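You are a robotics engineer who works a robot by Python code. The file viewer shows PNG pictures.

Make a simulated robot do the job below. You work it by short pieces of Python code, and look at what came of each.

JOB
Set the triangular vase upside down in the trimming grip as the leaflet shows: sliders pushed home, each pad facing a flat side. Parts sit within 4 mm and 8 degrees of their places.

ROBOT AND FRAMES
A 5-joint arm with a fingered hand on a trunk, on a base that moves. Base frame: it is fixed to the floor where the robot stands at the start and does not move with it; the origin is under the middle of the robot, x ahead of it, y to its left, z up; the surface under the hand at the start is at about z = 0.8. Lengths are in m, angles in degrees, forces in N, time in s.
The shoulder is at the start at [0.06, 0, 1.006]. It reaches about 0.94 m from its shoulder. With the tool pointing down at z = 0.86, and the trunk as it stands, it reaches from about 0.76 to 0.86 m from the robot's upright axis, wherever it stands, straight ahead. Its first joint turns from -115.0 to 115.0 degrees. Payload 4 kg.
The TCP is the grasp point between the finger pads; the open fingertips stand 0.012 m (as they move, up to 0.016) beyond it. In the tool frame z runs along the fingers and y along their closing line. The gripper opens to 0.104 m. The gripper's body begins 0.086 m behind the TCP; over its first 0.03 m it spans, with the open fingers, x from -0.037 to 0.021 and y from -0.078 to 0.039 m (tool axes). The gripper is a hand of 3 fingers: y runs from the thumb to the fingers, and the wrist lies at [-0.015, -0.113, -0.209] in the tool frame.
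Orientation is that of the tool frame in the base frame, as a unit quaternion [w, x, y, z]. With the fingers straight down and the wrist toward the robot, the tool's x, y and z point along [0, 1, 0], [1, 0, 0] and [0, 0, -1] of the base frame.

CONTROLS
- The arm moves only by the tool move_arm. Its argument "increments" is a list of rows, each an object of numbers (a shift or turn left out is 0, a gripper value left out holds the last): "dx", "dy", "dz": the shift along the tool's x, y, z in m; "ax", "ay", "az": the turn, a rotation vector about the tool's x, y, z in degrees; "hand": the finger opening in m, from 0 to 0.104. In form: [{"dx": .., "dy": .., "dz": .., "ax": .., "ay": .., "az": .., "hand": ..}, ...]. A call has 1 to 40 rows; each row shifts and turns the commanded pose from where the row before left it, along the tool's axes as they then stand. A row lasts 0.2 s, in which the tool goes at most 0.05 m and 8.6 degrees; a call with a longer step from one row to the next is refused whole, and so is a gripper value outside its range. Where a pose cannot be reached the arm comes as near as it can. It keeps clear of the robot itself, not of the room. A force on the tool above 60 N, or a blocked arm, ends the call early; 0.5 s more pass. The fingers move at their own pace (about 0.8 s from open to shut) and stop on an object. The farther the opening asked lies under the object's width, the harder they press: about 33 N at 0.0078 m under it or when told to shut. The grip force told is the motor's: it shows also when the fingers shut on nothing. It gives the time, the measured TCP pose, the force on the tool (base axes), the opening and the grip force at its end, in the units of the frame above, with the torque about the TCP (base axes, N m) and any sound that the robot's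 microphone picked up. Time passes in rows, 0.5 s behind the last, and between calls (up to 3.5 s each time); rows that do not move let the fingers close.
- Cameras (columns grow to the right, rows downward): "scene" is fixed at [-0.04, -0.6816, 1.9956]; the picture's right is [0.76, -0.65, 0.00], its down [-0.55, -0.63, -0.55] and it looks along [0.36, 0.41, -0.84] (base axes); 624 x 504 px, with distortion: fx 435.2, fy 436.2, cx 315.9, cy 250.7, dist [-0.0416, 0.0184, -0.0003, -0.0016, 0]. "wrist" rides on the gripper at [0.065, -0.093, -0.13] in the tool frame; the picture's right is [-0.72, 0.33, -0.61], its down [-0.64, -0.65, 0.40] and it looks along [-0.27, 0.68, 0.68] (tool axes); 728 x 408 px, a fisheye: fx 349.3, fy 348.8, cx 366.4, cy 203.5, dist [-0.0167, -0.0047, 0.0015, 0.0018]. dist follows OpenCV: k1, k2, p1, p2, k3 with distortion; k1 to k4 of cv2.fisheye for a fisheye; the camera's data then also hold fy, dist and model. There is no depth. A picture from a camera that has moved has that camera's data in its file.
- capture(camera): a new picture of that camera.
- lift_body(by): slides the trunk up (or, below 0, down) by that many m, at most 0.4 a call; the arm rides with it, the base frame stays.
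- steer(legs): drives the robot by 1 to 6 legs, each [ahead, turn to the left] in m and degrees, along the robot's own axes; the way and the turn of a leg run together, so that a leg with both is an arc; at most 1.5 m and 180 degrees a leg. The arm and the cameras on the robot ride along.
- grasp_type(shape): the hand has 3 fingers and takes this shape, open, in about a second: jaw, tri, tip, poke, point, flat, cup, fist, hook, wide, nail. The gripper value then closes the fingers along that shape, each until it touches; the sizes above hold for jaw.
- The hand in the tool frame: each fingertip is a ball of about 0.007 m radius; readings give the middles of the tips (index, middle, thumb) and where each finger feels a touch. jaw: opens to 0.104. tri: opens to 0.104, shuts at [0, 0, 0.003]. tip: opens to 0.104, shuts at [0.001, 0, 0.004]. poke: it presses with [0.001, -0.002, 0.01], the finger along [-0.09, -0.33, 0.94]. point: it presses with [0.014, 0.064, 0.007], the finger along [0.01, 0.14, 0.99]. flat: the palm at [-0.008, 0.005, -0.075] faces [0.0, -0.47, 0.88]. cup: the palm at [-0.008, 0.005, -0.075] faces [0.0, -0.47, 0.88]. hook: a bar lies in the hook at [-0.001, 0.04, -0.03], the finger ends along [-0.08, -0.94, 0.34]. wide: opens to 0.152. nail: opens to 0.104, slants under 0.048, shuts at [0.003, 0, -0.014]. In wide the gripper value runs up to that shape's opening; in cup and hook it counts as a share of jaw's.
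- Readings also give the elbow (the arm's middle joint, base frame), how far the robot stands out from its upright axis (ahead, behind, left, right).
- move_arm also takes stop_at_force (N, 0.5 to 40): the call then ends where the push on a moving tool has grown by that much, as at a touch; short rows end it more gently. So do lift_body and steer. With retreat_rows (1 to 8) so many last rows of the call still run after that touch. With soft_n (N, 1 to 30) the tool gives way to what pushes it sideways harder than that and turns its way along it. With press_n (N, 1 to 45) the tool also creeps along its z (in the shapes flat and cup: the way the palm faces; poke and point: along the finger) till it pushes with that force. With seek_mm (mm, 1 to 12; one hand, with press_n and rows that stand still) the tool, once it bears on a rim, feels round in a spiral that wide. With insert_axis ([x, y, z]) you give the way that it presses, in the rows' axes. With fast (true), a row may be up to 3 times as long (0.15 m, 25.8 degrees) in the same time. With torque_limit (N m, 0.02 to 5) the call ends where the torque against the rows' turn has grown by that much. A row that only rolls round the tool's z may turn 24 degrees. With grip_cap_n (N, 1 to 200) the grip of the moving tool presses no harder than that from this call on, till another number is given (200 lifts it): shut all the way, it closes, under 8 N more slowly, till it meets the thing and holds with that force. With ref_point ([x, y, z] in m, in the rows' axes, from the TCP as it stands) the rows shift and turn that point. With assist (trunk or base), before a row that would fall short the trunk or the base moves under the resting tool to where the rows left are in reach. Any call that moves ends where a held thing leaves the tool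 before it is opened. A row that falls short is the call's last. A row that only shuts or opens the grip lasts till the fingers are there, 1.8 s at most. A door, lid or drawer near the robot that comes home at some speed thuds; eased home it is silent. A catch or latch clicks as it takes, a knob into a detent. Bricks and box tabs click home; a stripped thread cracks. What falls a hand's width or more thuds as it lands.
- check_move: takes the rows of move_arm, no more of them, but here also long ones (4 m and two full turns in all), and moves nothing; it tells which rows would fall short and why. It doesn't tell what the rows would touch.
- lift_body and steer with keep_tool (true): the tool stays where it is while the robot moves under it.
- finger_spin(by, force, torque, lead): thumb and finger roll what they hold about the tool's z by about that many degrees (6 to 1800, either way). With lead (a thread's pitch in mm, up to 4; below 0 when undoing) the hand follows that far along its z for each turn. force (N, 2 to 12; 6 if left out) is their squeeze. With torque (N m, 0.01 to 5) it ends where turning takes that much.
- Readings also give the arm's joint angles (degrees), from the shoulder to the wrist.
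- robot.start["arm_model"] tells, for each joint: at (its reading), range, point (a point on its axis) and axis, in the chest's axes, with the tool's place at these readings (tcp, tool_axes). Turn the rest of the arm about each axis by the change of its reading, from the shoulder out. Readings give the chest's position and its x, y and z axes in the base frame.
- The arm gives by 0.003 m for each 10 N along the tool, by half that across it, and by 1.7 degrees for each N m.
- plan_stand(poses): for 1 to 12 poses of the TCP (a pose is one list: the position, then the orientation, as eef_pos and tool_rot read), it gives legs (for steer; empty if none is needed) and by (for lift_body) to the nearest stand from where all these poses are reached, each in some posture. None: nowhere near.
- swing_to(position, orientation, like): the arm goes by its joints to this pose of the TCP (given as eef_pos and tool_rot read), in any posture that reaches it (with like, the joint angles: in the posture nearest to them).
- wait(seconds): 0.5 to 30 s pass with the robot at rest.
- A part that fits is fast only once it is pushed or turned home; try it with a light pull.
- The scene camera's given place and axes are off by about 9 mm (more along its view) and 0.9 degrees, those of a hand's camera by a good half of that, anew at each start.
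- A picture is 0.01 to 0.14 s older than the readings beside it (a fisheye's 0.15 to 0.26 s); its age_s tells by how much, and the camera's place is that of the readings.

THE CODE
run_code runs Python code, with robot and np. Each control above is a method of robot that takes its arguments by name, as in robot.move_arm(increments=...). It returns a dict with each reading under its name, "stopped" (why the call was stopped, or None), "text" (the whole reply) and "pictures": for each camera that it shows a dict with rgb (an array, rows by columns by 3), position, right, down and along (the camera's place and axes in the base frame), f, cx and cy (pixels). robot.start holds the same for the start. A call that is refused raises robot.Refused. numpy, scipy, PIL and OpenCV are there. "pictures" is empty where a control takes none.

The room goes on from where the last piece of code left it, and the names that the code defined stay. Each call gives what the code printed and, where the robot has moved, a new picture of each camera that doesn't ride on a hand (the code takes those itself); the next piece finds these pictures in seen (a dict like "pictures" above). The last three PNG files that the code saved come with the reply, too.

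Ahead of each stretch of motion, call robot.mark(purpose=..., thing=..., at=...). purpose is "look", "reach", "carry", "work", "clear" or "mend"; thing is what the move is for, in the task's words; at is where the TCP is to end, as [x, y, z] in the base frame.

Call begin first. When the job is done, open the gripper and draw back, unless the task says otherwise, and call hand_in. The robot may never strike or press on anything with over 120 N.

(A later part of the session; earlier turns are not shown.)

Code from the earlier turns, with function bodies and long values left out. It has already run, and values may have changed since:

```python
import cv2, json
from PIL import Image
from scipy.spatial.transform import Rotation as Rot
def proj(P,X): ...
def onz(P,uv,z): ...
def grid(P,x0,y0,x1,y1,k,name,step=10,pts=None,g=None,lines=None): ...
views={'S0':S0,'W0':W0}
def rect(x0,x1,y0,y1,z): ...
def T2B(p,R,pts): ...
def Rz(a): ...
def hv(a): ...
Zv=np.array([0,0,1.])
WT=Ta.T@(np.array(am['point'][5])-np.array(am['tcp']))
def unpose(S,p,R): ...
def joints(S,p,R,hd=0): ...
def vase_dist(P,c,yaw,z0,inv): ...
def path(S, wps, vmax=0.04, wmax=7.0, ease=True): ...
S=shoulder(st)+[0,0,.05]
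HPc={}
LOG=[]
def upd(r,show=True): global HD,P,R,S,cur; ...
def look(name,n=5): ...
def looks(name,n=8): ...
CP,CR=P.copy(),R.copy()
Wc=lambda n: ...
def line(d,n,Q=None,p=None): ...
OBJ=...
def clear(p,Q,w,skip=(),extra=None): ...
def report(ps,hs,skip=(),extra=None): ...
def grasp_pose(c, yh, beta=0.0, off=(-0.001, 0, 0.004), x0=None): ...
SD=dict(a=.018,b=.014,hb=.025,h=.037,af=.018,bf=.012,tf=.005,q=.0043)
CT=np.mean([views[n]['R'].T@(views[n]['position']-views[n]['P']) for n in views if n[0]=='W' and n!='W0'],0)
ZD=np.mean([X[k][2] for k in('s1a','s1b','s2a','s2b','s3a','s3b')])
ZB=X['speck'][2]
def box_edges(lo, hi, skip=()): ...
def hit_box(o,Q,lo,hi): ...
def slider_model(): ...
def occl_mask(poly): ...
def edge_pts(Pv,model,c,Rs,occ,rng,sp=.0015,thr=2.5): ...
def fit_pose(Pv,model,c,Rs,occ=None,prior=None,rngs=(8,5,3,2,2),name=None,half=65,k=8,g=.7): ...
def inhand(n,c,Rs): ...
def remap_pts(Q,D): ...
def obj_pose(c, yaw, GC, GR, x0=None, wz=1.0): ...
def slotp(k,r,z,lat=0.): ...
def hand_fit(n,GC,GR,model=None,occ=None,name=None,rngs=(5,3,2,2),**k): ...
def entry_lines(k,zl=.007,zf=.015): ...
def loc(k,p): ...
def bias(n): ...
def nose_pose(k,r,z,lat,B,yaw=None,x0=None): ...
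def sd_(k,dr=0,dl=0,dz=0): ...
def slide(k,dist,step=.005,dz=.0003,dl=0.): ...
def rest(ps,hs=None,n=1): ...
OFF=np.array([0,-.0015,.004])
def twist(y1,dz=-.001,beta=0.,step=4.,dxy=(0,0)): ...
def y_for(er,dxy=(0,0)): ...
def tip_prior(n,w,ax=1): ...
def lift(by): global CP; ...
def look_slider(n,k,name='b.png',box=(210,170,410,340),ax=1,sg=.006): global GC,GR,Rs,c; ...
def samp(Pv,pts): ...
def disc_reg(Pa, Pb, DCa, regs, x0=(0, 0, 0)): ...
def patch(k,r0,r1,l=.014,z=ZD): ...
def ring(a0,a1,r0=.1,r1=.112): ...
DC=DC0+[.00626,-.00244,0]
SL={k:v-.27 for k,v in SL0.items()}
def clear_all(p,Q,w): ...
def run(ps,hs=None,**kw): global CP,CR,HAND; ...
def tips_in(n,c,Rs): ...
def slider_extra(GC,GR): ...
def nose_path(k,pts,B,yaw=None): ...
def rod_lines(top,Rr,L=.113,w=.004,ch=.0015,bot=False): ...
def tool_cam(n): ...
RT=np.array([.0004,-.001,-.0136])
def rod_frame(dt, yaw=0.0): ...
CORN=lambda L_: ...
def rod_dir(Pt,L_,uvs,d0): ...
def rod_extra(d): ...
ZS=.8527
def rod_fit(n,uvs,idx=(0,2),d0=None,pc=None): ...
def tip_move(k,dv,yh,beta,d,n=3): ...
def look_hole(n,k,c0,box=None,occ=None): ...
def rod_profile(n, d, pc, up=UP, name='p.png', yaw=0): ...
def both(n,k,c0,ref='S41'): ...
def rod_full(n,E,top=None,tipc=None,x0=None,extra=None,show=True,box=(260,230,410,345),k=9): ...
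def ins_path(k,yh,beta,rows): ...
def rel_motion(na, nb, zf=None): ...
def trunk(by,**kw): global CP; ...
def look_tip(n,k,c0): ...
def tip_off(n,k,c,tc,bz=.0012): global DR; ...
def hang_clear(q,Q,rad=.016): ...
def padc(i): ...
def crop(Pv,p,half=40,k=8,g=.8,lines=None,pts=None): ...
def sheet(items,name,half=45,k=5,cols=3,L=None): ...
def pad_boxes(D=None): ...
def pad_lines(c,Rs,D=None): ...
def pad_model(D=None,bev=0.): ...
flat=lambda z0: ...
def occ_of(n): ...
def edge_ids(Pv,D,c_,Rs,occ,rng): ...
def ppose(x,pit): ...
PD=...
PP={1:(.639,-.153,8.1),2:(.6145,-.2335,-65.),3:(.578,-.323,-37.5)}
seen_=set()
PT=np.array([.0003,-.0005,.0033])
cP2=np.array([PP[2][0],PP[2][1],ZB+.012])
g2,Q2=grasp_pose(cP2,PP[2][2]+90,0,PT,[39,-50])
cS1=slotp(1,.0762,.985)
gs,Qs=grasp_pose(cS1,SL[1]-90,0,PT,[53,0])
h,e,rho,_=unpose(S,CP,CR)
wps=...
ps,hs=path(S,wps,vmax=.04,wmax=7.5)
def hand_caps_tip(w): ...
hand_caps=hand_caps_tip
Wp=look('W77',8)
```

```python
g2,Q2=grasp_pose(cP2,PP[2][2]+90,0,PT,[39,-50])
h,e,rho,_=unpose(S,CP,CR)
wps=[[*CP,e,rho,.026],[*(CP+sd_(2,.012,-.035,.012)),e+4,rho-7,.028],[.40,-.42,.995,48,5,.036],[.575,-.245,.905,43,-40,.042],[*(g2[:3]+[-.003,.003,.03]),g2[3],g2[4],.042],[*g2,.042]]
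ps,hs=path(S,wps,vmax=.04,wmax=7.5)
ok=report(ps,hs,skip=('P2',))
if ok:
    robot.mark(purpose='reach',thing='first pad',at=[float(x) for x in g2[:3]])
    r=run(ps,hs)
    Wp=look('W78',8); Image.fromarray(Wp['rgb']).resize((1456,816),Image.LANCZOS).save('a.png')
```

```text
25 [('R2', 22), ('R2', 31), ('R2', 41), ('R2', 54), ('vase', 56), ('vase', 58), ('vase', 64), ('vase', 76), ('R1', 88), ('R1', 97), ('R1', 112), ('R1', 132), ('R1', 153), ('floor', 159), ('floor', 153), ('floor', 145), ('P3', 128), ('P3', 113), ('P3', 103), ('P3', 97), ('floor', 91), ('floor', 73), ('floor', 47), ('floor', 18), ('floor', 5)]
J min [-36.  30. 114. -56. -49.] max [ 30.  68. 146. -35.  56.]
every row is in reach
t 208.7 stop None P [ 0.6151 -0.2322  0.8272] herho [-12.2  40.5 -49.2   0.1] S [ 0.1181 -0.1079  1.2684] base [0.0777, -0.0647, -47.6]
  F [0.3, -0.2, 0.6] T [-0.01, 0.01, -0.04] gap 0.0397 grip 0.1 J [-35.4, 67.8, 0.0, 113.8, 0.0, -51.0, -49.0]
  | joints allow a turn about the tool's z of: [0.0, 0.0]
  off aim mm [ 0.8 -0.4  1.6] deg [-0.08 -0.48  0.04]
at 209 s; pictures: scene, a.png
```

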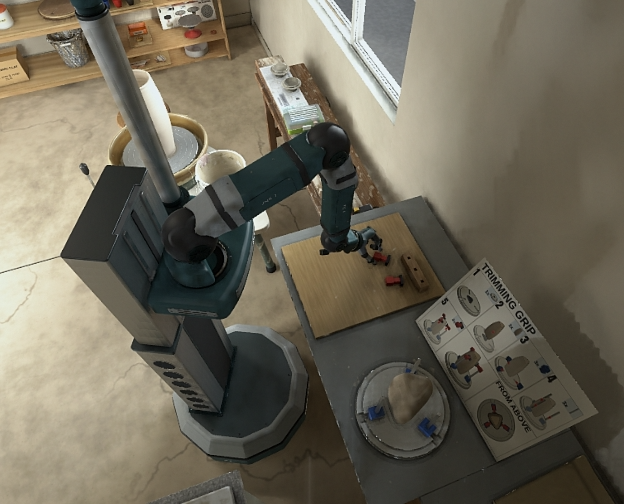

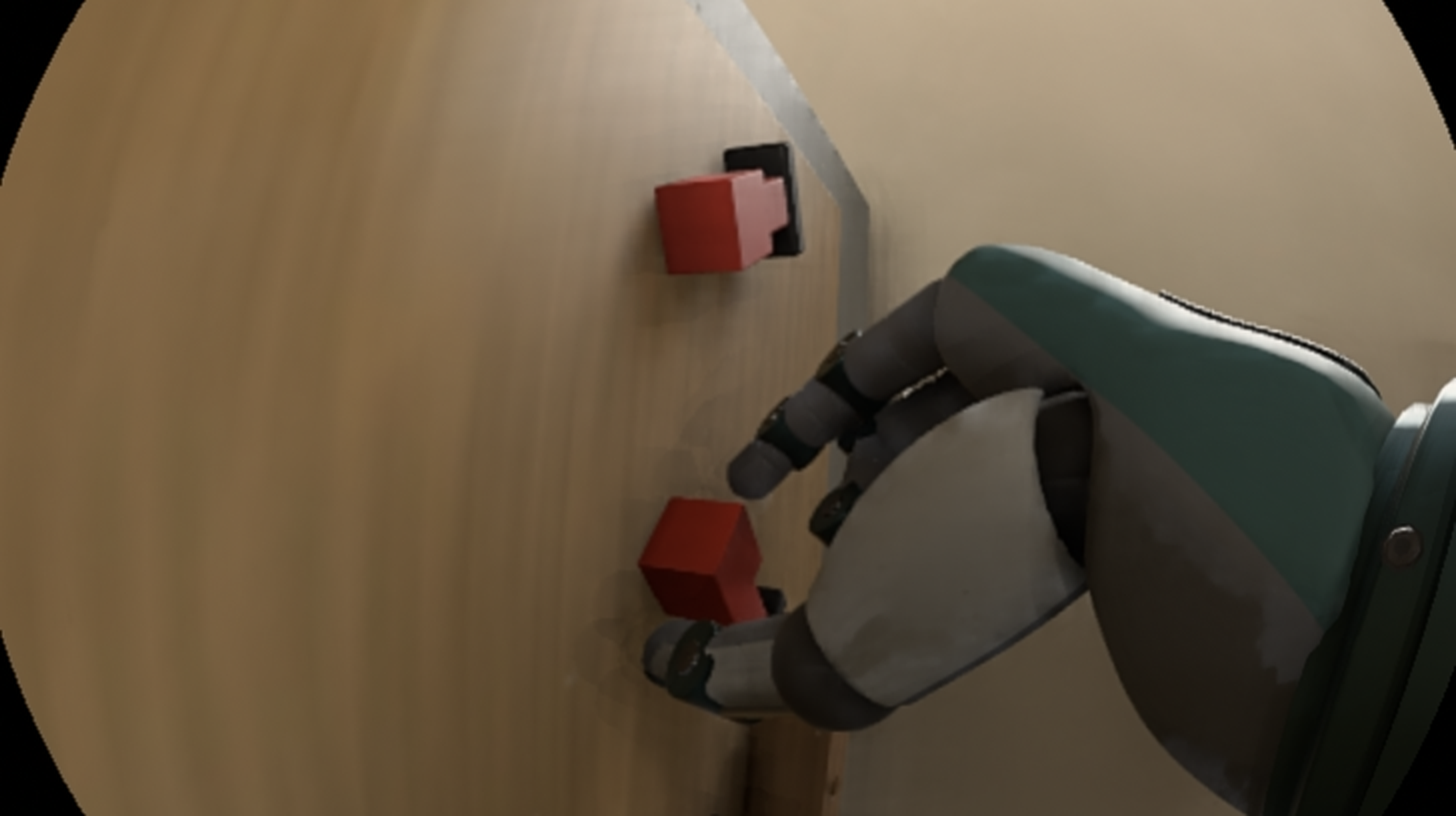

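```python
Sx=looks('S78',24)
def hand_mask(n,grow=2):
    # hand pixels near the pad: from the capsule model and the fingertip readings
    Pt=tool_cam(n); m=np.zeros((408,728),np.uint8); T=views[n]['tips']
    poly=np.array([proj(Pt,T[2][None])[0]+d for d in[(-13,-12),(-16,4),(-8,18),(25,32),(80,40),(120,40),(120,-140),(75,-100),(58,-50),(52,-26),(15,-21),(-4,-20)]])
    cv2.fillPoly(m,[poly.round().astype(np.int32)],1)
    return m>0
oc=hand_mask('W78')
c2,R2_=fit_pose(Wc('W78'),pad_model(),np.r_[PP[2][:2],ZB],Rz(PP[2][2]),oc,prior=lambda c,R:np.r_[(c[2]-ZB)/3e-3,Rot.from_matrix(R).as_euler('ZYX')[1:]/.005],rngs=(6,4,3,2,2),name='f.png',half=55,k=9)
print(tips_in('W78',c2,R2_))
c1,R1_=fit_pose(Wc('W78'),pad_model(),np.r_[PP[1][:2],ZB],Rz(PP[1][2]),None,prior=lambda c,R:np.r_[(c[2]-ZB)/3e-3,Rot.from_matrix(R).as_euler('ZYX')[1:]/.005],rngs=(6,4,3,2,2),name='a.png',half=55,k=9)
grid(Sx,350,355,460,465,9,'b.png',g=.8,lines=[np.array([slotp(k,.0762,ZS),slotp(k,.0762,.9745)]) for k in(1,2,3)])
```

```text
fit n 109 rms 0.28 c [ 0.6163 -0.2354  0.811 ] yaw,pitch,roll [-65.17   0.03  -0.09]
[[ -1.2  29.7  14.6]
 [-23.6  -2.1  60.9]
 [ -1.7 -25.7  14.5]]
fit n 171 rms 0.42 c [ 0.6372 -0.1532  0.8126] yaw,pitch,roll [ 8.3  -0.11 -0.04]
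at 209 s; pictures: f.png, a.png, b.png
```

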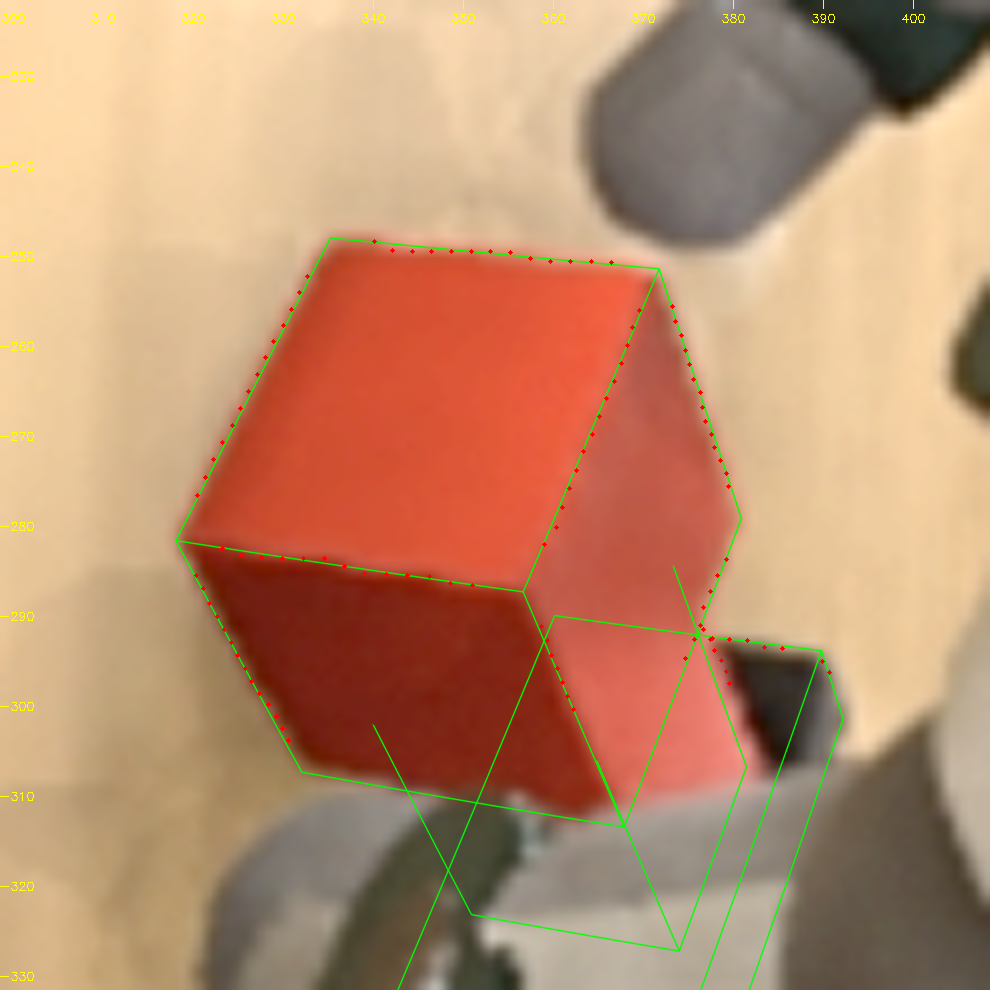

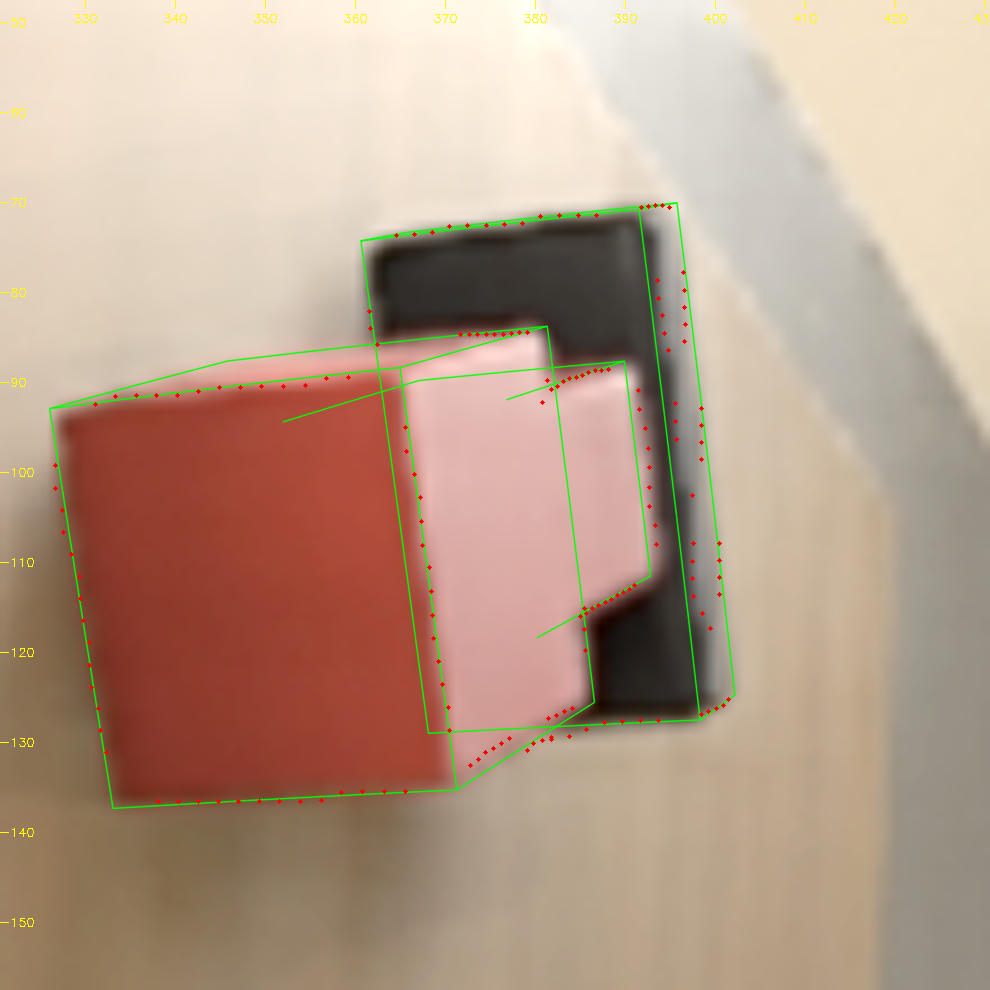

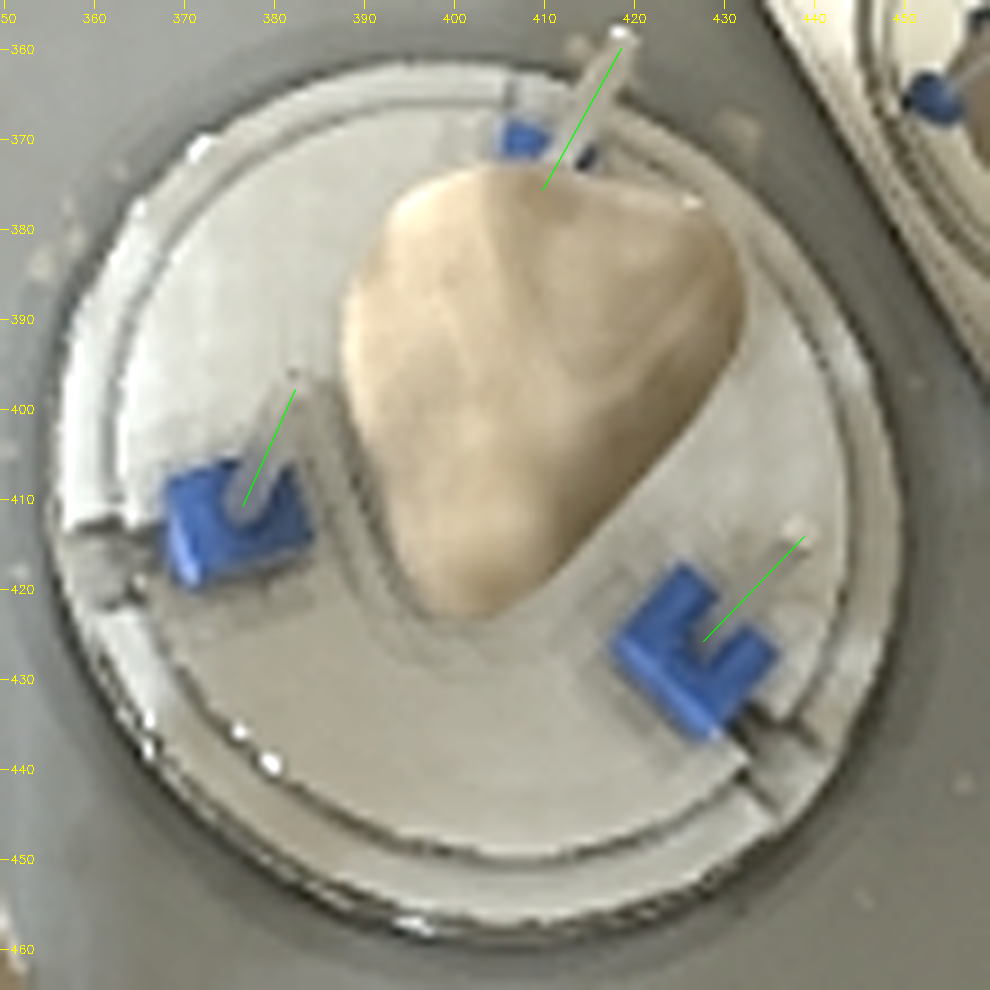

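```python
OFF=PT.copy()
robot.mark(purpose='reach',thing='first pad',at=[float(x) for x in CP+R2_@[.0014,-.0012,-.003]])
ps=line(R2_@np.array([.0014,-.0012,-.003]),2)
r=run(ps+[ps[-1]],[.034,.028,0.],grip_cap_n=3)
look('W79',6)
c2,R2_=fit_pose(Wc('W79'),pad_model(),c2,R2_,hand_mask('W79'),prior=lambda c,R:np.r_[(c[2]-ZB)/3e-3,Rot.from_matrix(R).as_euler('ZYX')[1:]/.02],rngs=(6,4,3,2,2),name='f.png',half=55,k=9)
print(tips_in('W79',c2,R2_))
```

```text
t 210.6 stop None P [ 0.6146 -0.2343  0.8251] herho [-12.5  40.6 -49.2   0.2] S [ 0.1182 -0.1078  1.2683] base [0.0778, -0.0647, -47.6]
  F [0.3, -0.3, 0.8] T [-0.02, 0.05, 0.0] gap 0.0203 grip 2.7 J [-35.1, 68.3, 0.0, 113.4, 0.0, -51.1, -49.2]
  | touch: [[0.0005, 0.0102, 0.0043], -, [-0.0005, -0.0117, 0.0033]]
  | joints allow a turn about the tool's z of: [0.0, 0.0]
  off aim mm [ 0.8 -0.7  2.5] deg [-0.01 -0.43  0.08]
fit n 109 rms 0.32 c [ 0.6172 -0.2351  0.8124] yaw,pitch,roll [-65.62  -0.13  -0.46]
[[  1.1  16.9   9.7]
 [-22.8  -4.2  58.8]
 [  0.5 -17.6  10.2]]
at 211 s; pictures: scene, f.png
```

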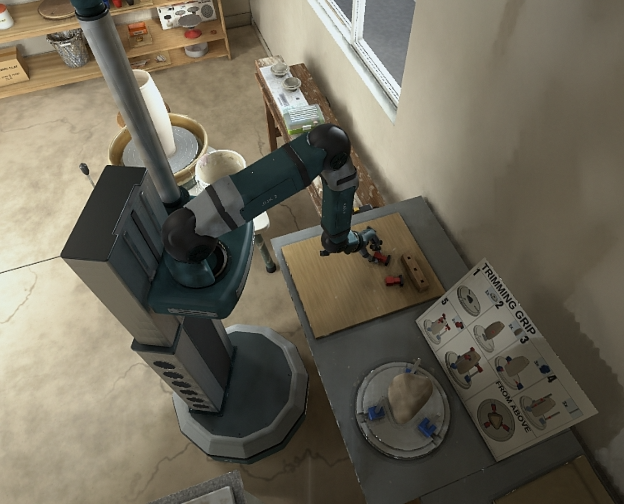

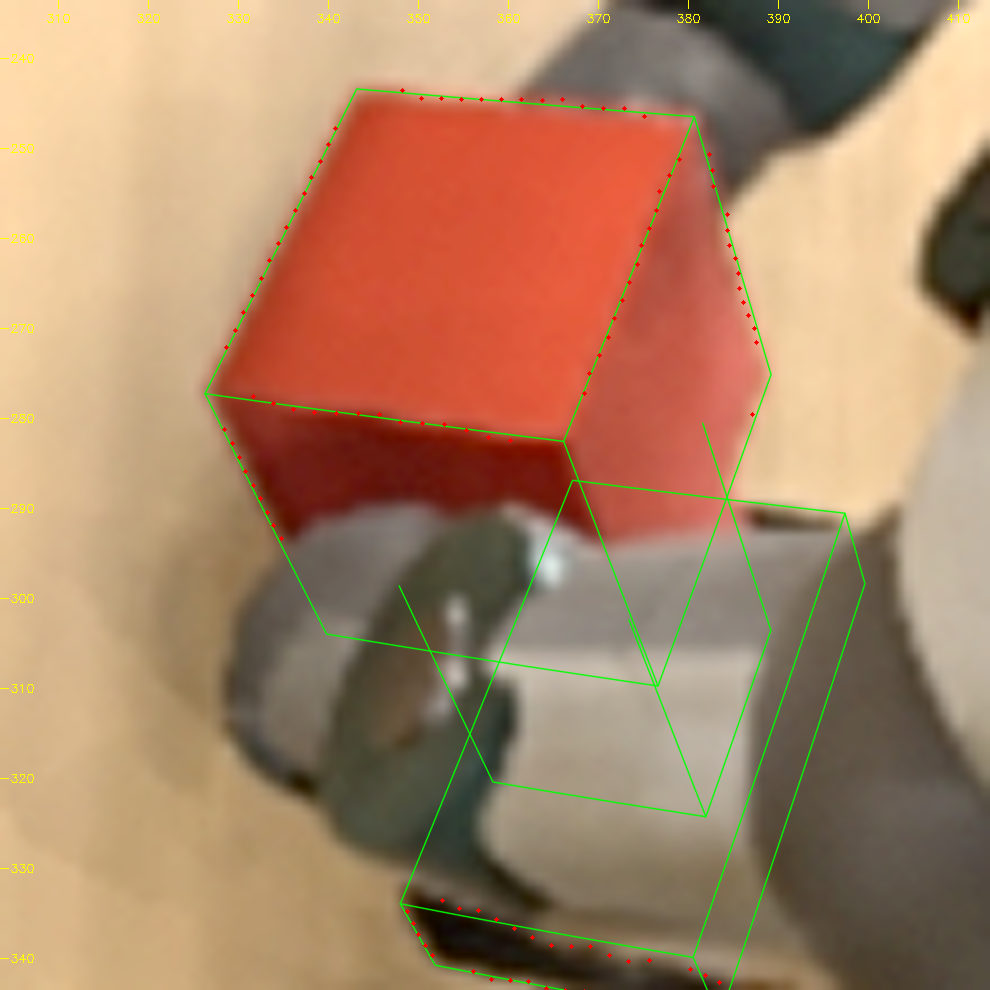

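```python
gs,Qs=grasp_pose(cS1,SL[1]-90,0,PT,[53,0]); y1=y_for(gs[3:5]); print(y1)
ps=twist(y1,dz=-.0008,beta=0,step=3.5); ok=report(ps,[.022]*len(ps),skip=('P2',))
if ok:
    robot.mark(purpose='work',thing='first pad',at=[float(x) for x in ps[-1][0]])
    r=run(ps,grip_cap_n=3)
    look('W80',6)
    yw0=PP[2][2]+(y1-25)
    c2,R2_=fit_pose(Wc('W80'),pad_model(),c2,Rz(yw0),hand_mask('W80'),prior=lambda c,R:np.r_[(c[2]-ZB)/3e-3,Rot.from_matrix(R).as_euler('ZYX')[1:]/.05],rngs=(8,6,4,3,2,2),name='f.png',half=55,k=9)
    print(tips_in('W80',c2,R2_))
```

```text
-13.089657159484105
11 [('floor', 1), ('floor', 1), ('floor', 1), ('floor', 1), ('floor', 1), ('floor', 1), ('floor', 1), ('floor', 1), ('floor', 1), ('floor', 1), ('floor', 1)]
J min [-35.  65. 109. -47. -44.] max [-32.  67. 113. -31.  -3.]
every row is in reach
t 213.3 stop None P [ 0.616  -0.235   0.8242] herho [-15.8  52.6  -3.2  -0.1] S [ 0.1179 -0.1077  1.2683] base [0.0777, -0.0647, -47.6]
  F [0.8, 0.8, 2.1] T [0.0, -0.02, 0.02] gap 0.0199 grip 2.6 J [-31.7, 64.4, 0.0, 108.9, 0.0, -30.7, -3.3]
  | touch: [[0.0011, 0.0121, 0.0065], -, [-0.0007, -0.0124, 0.0035]]
  | joints allow a turn about the tool's z of: [0.0, 0.0]
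  off aim mm [1.6 0.6 1.9] deg [ 0.02 -0.33 -0.14]
fit n 87 rms 0.21 c [ 0.6161 -0.2348  0.8109] yaw,pitch,roll [-98.58   0.77  -0.12]
[[  2.1  15.2   9.9]
 [  5.2  -4.2  65.5]
 [  0.5 -16.9   9.5]]
at 213 s; pictures: scene, f.png
```

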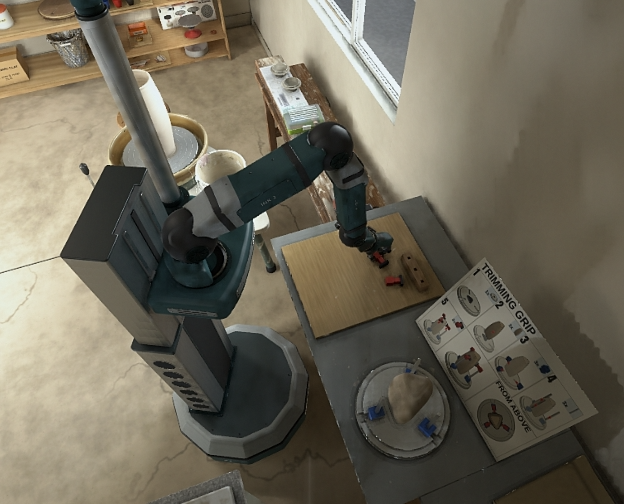

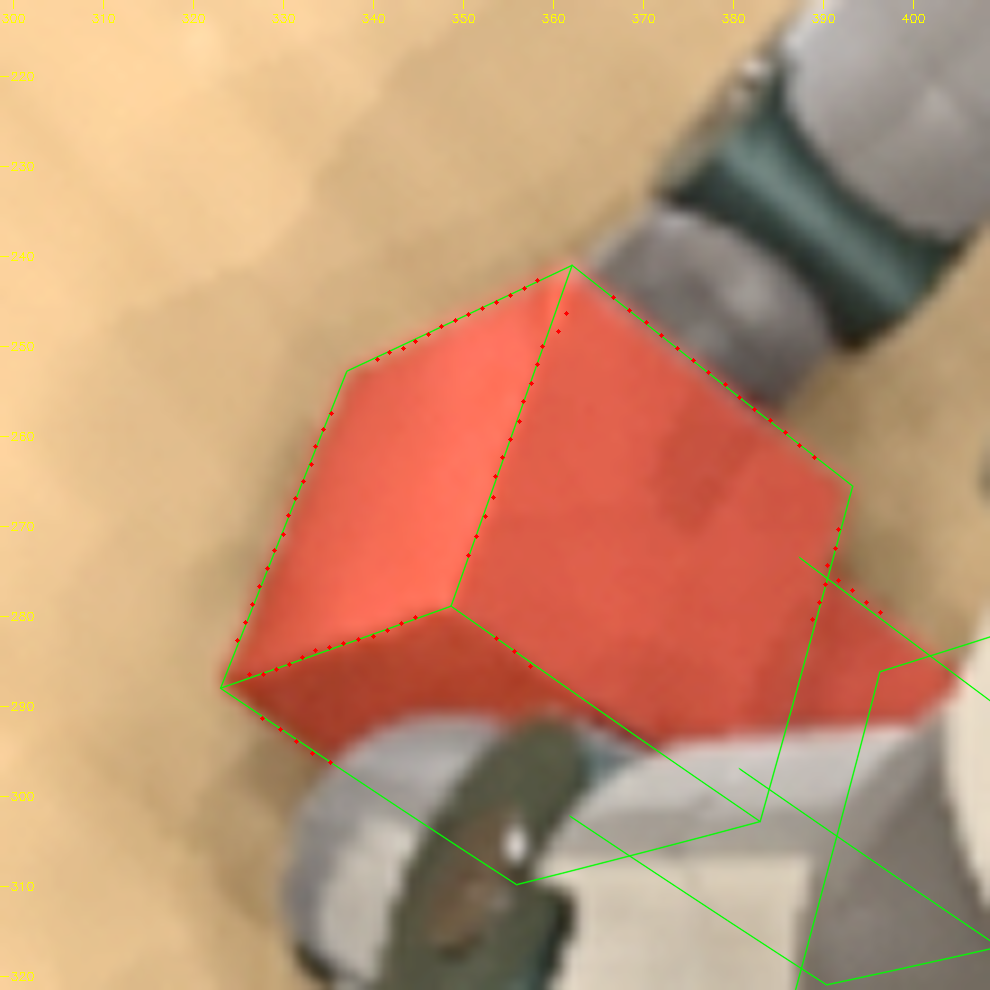

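```python
r=run([(CP,CR)]*2,[0.,0.],grip_cap_n=15)
look('W81',8)
c2,R2_=fit_pose(Wc('W81'),pad_model(),c2,R2_,hand_mask('W81'),prior=lambda c,R:np.r_[(c[2]-ZB)/3e-3,Rot.from_matrix(R).as_euler('ZYX')[1:]/.05],rngs=(4,3,2,2),name='f.png',half=55,k=9)
print(tips_in('W81',c2,R2_))
GC,GR=inhand('W81',c2,R2_); g_,Q_,err=obj_pose(slotp(1,.0762,.975),SL[1]+180,GC,GR,[53,-3]); print(GC,g_,err)
```

```text
t 214.2 stop None P [ 0.6163 -0.2353  0.824 ] herho [-15.7  52.5  -3.1  -0.3] S [ 0.118  -0.1079  1.2683] base [0.0778, -0.0647, -47.6]
  F [0.6, -0.9, 2.7] T [-0.01, -0.03, 0.03] gap 0.0194 grip 14.9 J [-31.6, 64.5, 0.0, 108.9, 0.0, -30.8, -3.2]
  | mean force: [0.01, -0.62, 2.94]
  | touch: [[0.0014, 0.0112, 0.004], -, [0.0012, -0.0116, 0.0027]]
  | joints allow a turn about the tool's z of: [0.0, 0.0]
  off aim mm [1.9 0.3 1.7] deg [-0.07 -0.4  -0.3 ]
fit n 92 rms 0.26 c [ 0.617  -0.234   0.8111] yaw,pitch,roll [-101.53    0.72   -0.47]
[[  1.3  14.8   9.3]
 [  6.2  -3.9  70.8]
 [  1.  -16.5   9.7]]
[ 0.0021 -0.0003  0.0128] [ 0.3886 -0.5715  0.9878 52.0172 -2.5153] [ 0.5164 -0.9381  0.7573]
at 214 s; pictures: scene, f.png
```

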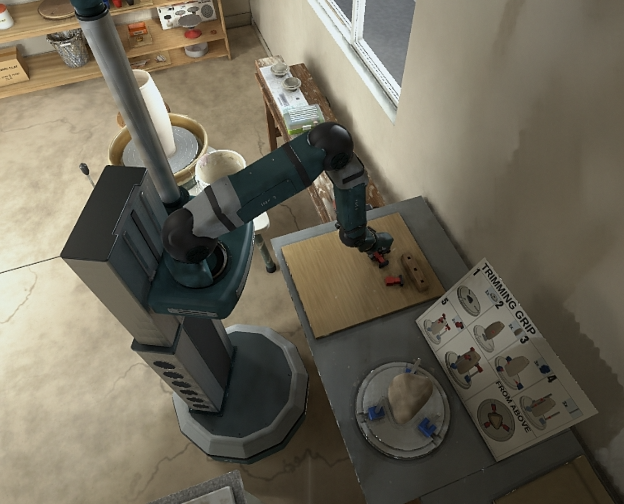

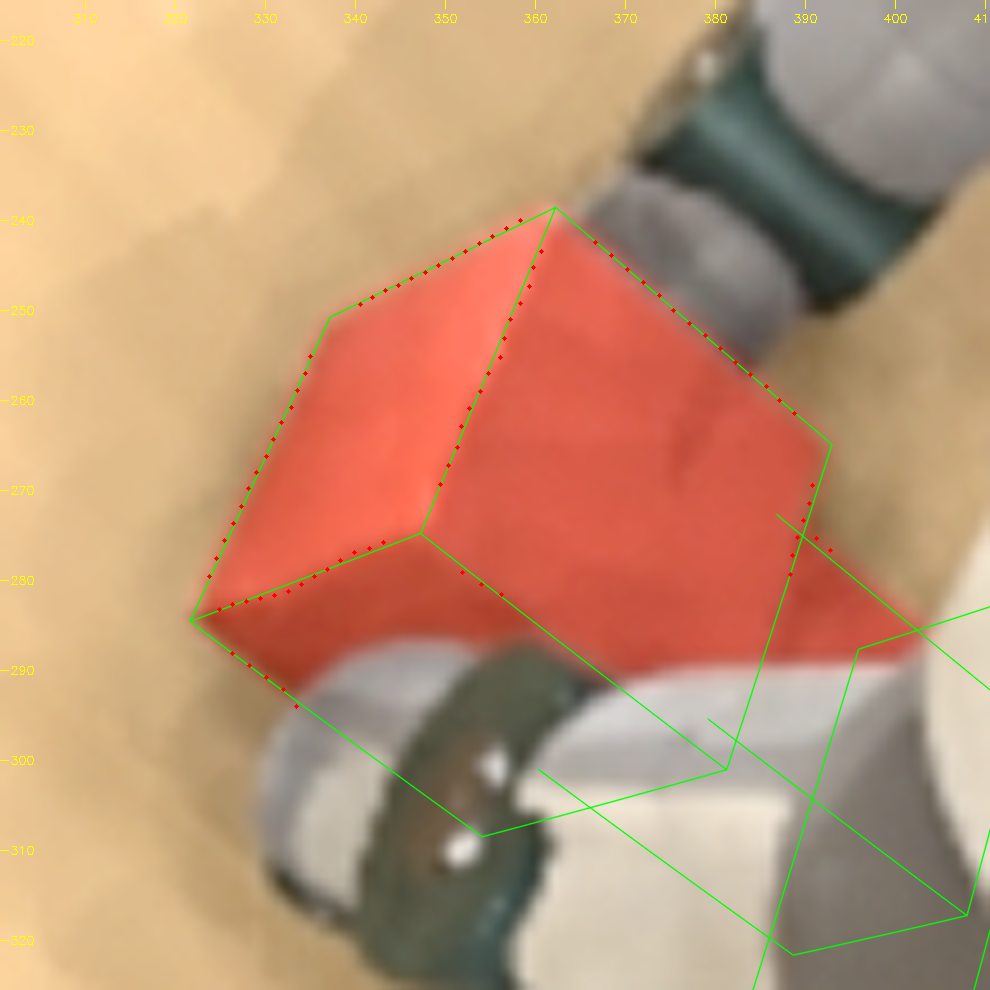

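```python
Pt=tool_cam('W81')
L_=[]
for gap in(.005,.015,.025): L_+=[T2B(GC,GR,rect(-.004,.004,-.004,.004,-gap))]
L_+=[T2B(GC,GR,np.array([[x,y,0],[x,y,-.13]])) for x in(-.004,.004) for y in(-.004,.004)]
grid(Pt,220,220,420,380,6,'a.png',g=.8,lines=L_)
print([ (n,Wc(n)['position'].round(3),views[n]['P'].round(3)) for n in ['W62','W63','W64','W65','W66','W67']])
```

```text
[('W62', array([ 0.394, -0.45 ,  1.105]), array([ 0.383, -0.573,  0.986])), ('W63', array([ 0.394, -0.45 ,  1.097]), array([ 0.384, -0.573,  0.979])), ('W64', array([ 0.395, -0.45 ,  1.097]), array([ 0.383, -0.574,  0.978])), ('W65', array([ 0.395, -0.45 ,  1.097]), array([ 0.383, -0.574,  0.978])), ('W66', array([ 0.392, -0.451,  1.089]), array([ 0.382, -0.572,  0.972])), ('W67', array([ 0.397, -0.447,  1.079]), array([ 0.388, -0.571,  0.96 ]))]
at 214 s; pictures: a.png
```

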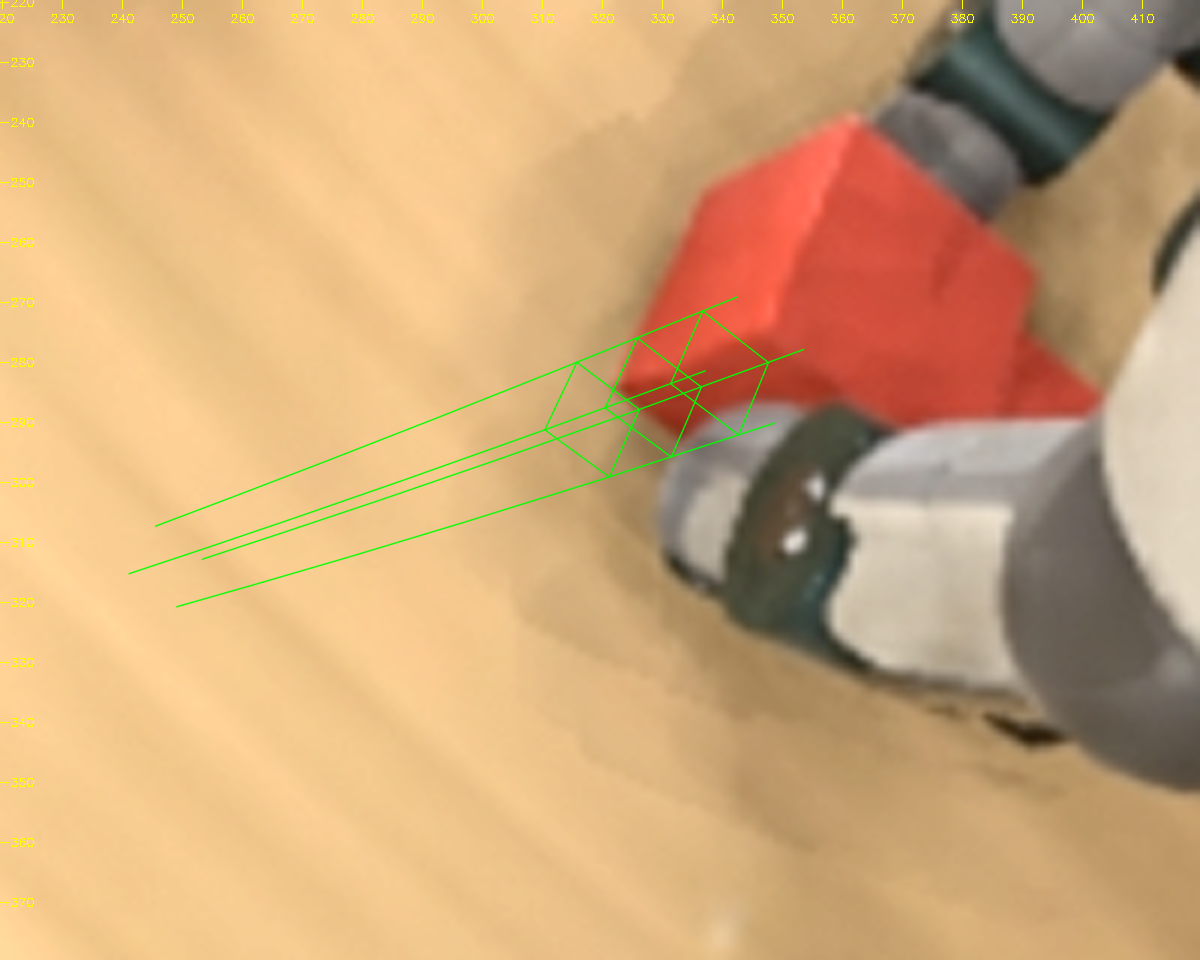

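```python
def pad_pts(GC,GR):
    Q=np.array([[x,y,z] for x,ys in[(-.008,(-.008,.008)),(.008,(-.008,.008)),(.022,(-.004,.004)),(.0375,(-.0135,0,.0135))] for y in ys for z in(.003,.017)])
    return T2B(GC,GR,Q),np.full(len(Q),.003)
ZR=.9745
gh,Qh,err=obj_pose(slotp(1,.0775,ZR+.03),SL[1]+180,GC,GR,[53,-3]); print(gh,err)
h,e,rho,_=unpose(S,CP,CR)
wps=[[*CP,e,rho,0],[*(CP+[-.004,-.002,.035]),e,rho,0],[.53,-.36,.975,52,-3,0],[*(gh[:3]+[.03,.035,.012]),gh[3],gh[4],0],[*gh,0]]
ps,hs=path(S,wps,vmax=.04,wmax=7.5)
ok=report(ps,[.022]*len(ps),skip=('P2','floor'),extra=pad_pts(GC,GR))
if ok:
    robot.mark(purpose='carry',thing='first pad',at=[float(x) for x in gh[:3]+[0,0,-.044]])
    r=run(ps)
    Wp=look('W82',10); Image.fromarray(Wp['rgb']).resize((1456,816),Image.LANCZOS).save('a.png')
    grid(Wp,220,220,420,380,6,'b.png',g=.8)
    GC,GR,cp,Rp=hand_fit('W82',GC,GR,pad_model(),hand_mask('W82'),name='f.png',half=55,k=9); print(tips_in('W82',cp,Rp),loc(1,cp))
```

```text
[ 0.3897 -0.5708  1.0173 52.0197 -2.4091] [ 0.5502 -0.9941  0.8035]
15 [('P3', 37), ('P3', 43), ('P3', 54), ('P3', 70), ('P3', 92), ('P3', 110), ('leaf', 127), ('leaf', 126), ('leaf', 130), ('R1', 107), ('R1', 76), ('R1', 51), ('R1', 38), ('vase', 23), ('vase', 10)]
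J min [-32.  31. 111. -30.  -3.] max [ 13.  62. 128. -11.  -2.]
every row is in reach
t 217.8 stop None P [ 0.3866 -0.5706  1.0192] herho [-61.4  52.3  -2.3   0.1] S [ 0.1181 -0.108   1.2683] base [0.0777, -0.0647, -47.6]
  F [0.2, 0.0, -0.9] T [0.0, 0.0, -0.04] gap 0.0194 grip 14.7 J [13.7, 34.8, 0.0, 118.2, 0.0, -10.8, -2.1]
  | touch: [[0.0, 0.01, 0.0032], -, [0.0001, -0.0119, 0.0034]]
  | joints allow a turn about the tool's z of: [0.0, 0.0]
  off aim mm [-3.1  0.2  1.9] deg [ 0.31 -0.07 -0.39]
fit n 94 rms 0.29 c [ 0.3895 -0.5687  1.0063] yaw,pitch,roll [-147.4     4.89   -1.37]
in hand [ 0.0029 -0.0006  0.0127]
[[  0.9  14.2   9.9]
 [  3.   -4.1  71.1]
 [  1.1 -16.5   9.3]] [[0.0767 0.0019 1.0063]]
at 218 s; pictures: scene, a.png, b.png, f.png
```

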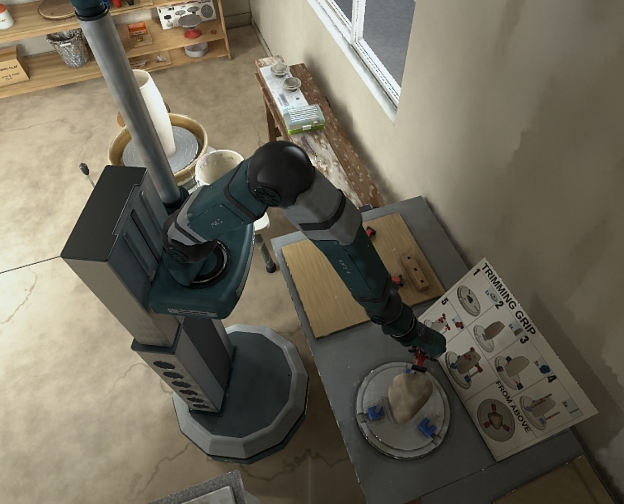

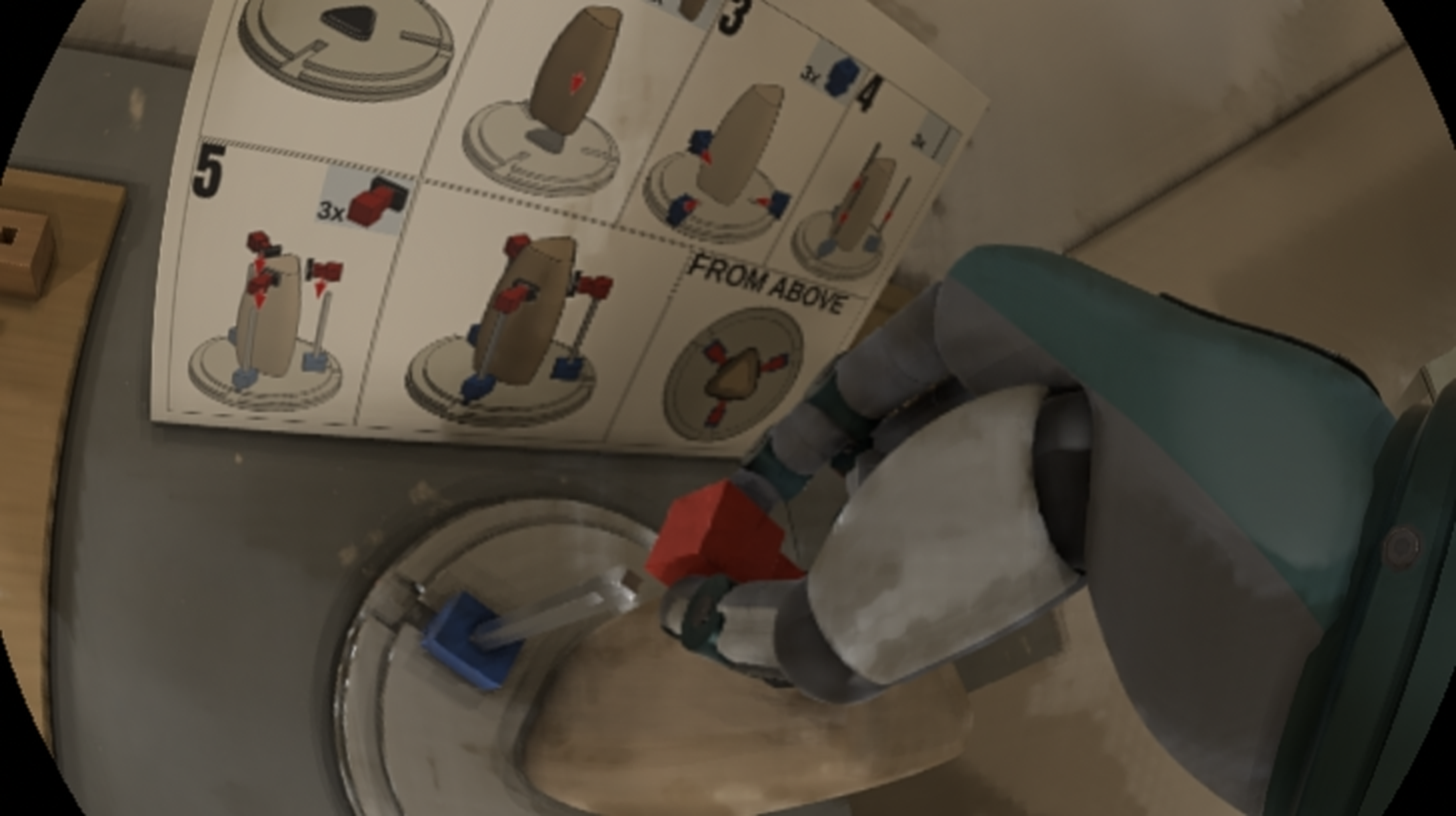

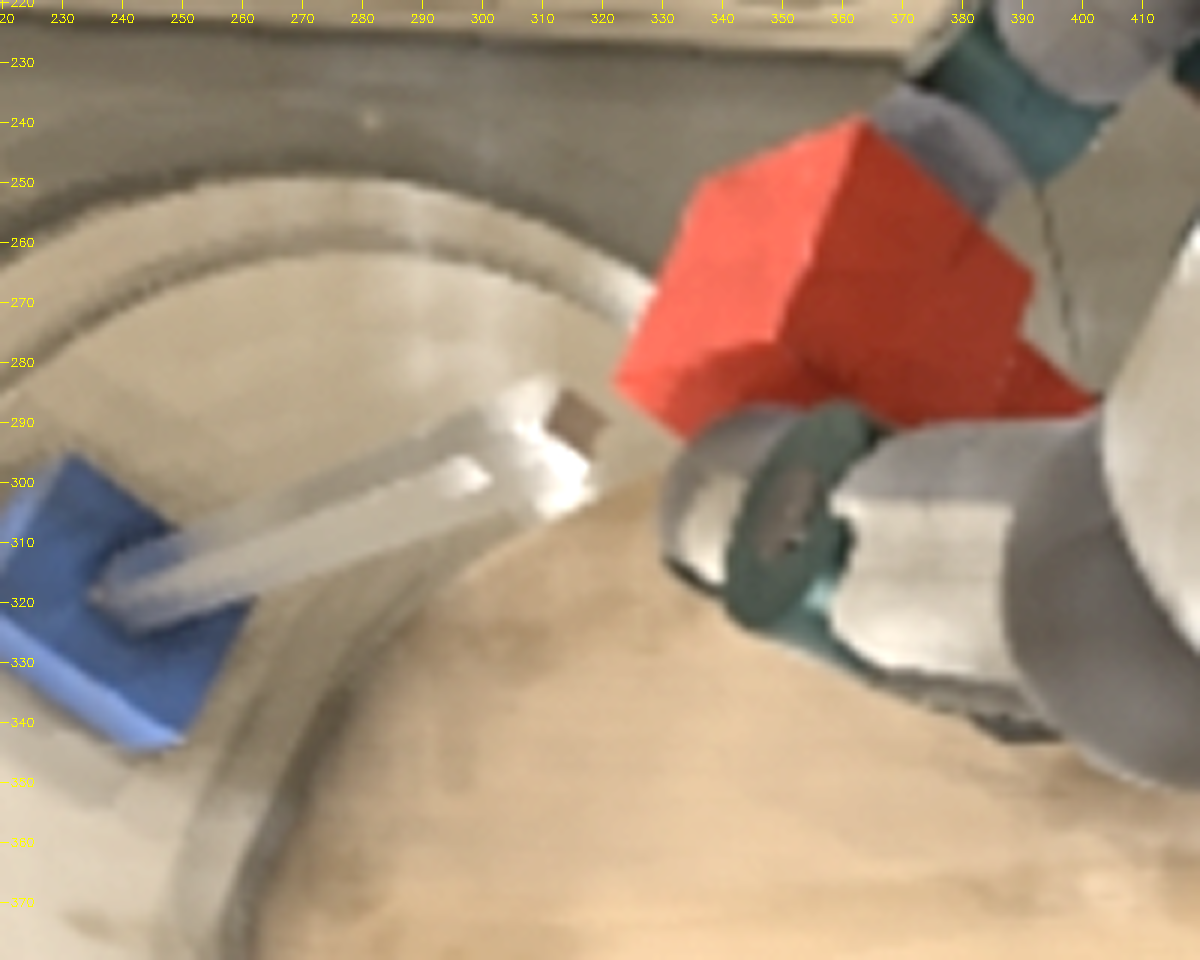

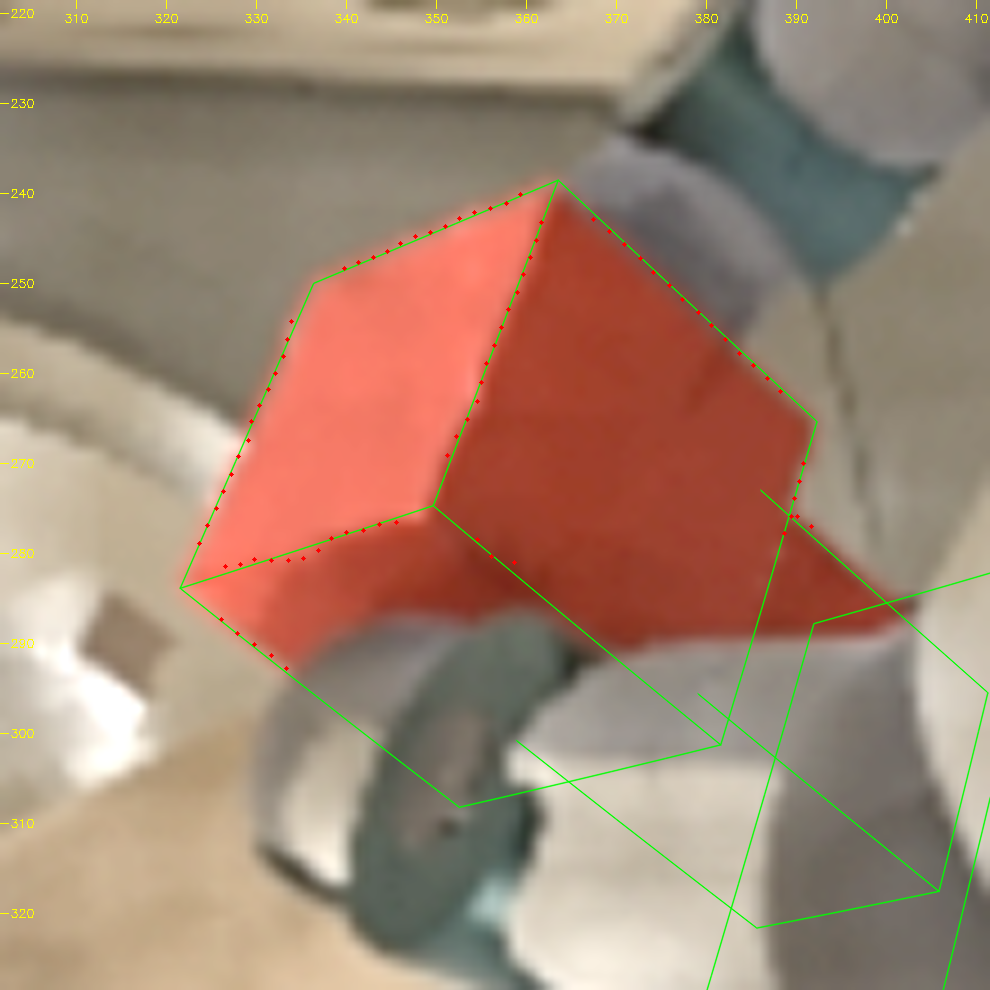

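```python
Pv=Wc('W82')
c1h=slotp(1,.0762,ZS)
def slider_fit(n,k,c0,freez=False,occ=None,name=None):
    a_,b_=SD['a'],SD['b']; r1=rect(-a_,a_,-b_,b_,0)
    mdl=([(r1[i],r1[i+1],[Zv]) for i in range(4)],[([-.0045,-.0045,0],[.0045,.0045,.12])])
    return fit_pose(Wc(n),mdl,c0,Rz(SL[k]),occ,prior=lambda c,R:np.r_[(c[2]-ZS)/(1e-2 if freez else 1e-4),Rot.from_matrix(R@Rz(-SL[k])).as_rotvec()/[.002,.002,.01]],rngs=(5,3,2,2),name=name,half=40,k=12)[0]
ch=slider_fit('W82',1,c1h,name='f.png'); print('hole',loc(1,ch)); print('free z',loc(1,slider_fit('W82',1,ch,True)))
u=np.array([[313.7,284.5],[321,290],[318,296],[310.3,290.5]])
for z in(.972,.9745,.977):
    q=onz(Pv,u,z); print(z,loc(1,q.mean(0)),np.linalg.norm(q-np.roll(q,1,0),axis=1).round(4))
top=onz(Pv,u,ZR).mean(0)
def rod_model_lines(top,bot,k):
    d=top-bot; L=np.linalg.norm(d); d/=L; xx=hv(SL[k]); xx=xx-d*(xx@d); Rr=np.c_[xx,np.cross(d,xx),d]
    Ls=[rect(-.002,.002,-.002,.002,0),rect(-.004,.004,-.004,.004,-.004),rect(-.004,.004,-.004,.004,-L)]+[np.array([[x/2,y/2,0],[x,y,-.004],[x,y,-L]]) for x in(-.004,.004) for y in(-.004,.004)]
    return [T2B(top,Rr,l) for l in Ls]
grid(Pv,285,270,335,320,20,'a.png',g=.9,step=5)
grid(Pv,225,270,335,335,11,'b.png',g=.9,step=5,lines=rod_model_lines(top,ch,1))
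```

```text
fit n 73 rms 0.15 c [ 0.3895 -0.5698  0.8527] yaw,pitch,roll [31.87  0.    0.  ]
hole [[0.0761 0.0009 0.8527]]
fit n 73 rms 0.14 c [ 0.3895 -0.5702  0.8518] yaw,pitch,roll [31.86  0.    0.  ]
free z [[0.0759 0.0007 0.8518]]
0.972 [[ 0.0738 -0.0021  0.972 ]] [0.0047 0.0058 0.0046 0.0059]
0.9745 [[ 0.0749 -0.0007  0.9745]] [0.0046 0.0057 0.0045 0.0059]
0.977 [[0.0759 0.0007 0.977 ]] [0.0046 0.0056 0.0045 0.0058]
at 218 s; pictures: f.png, a.png, b.png
```

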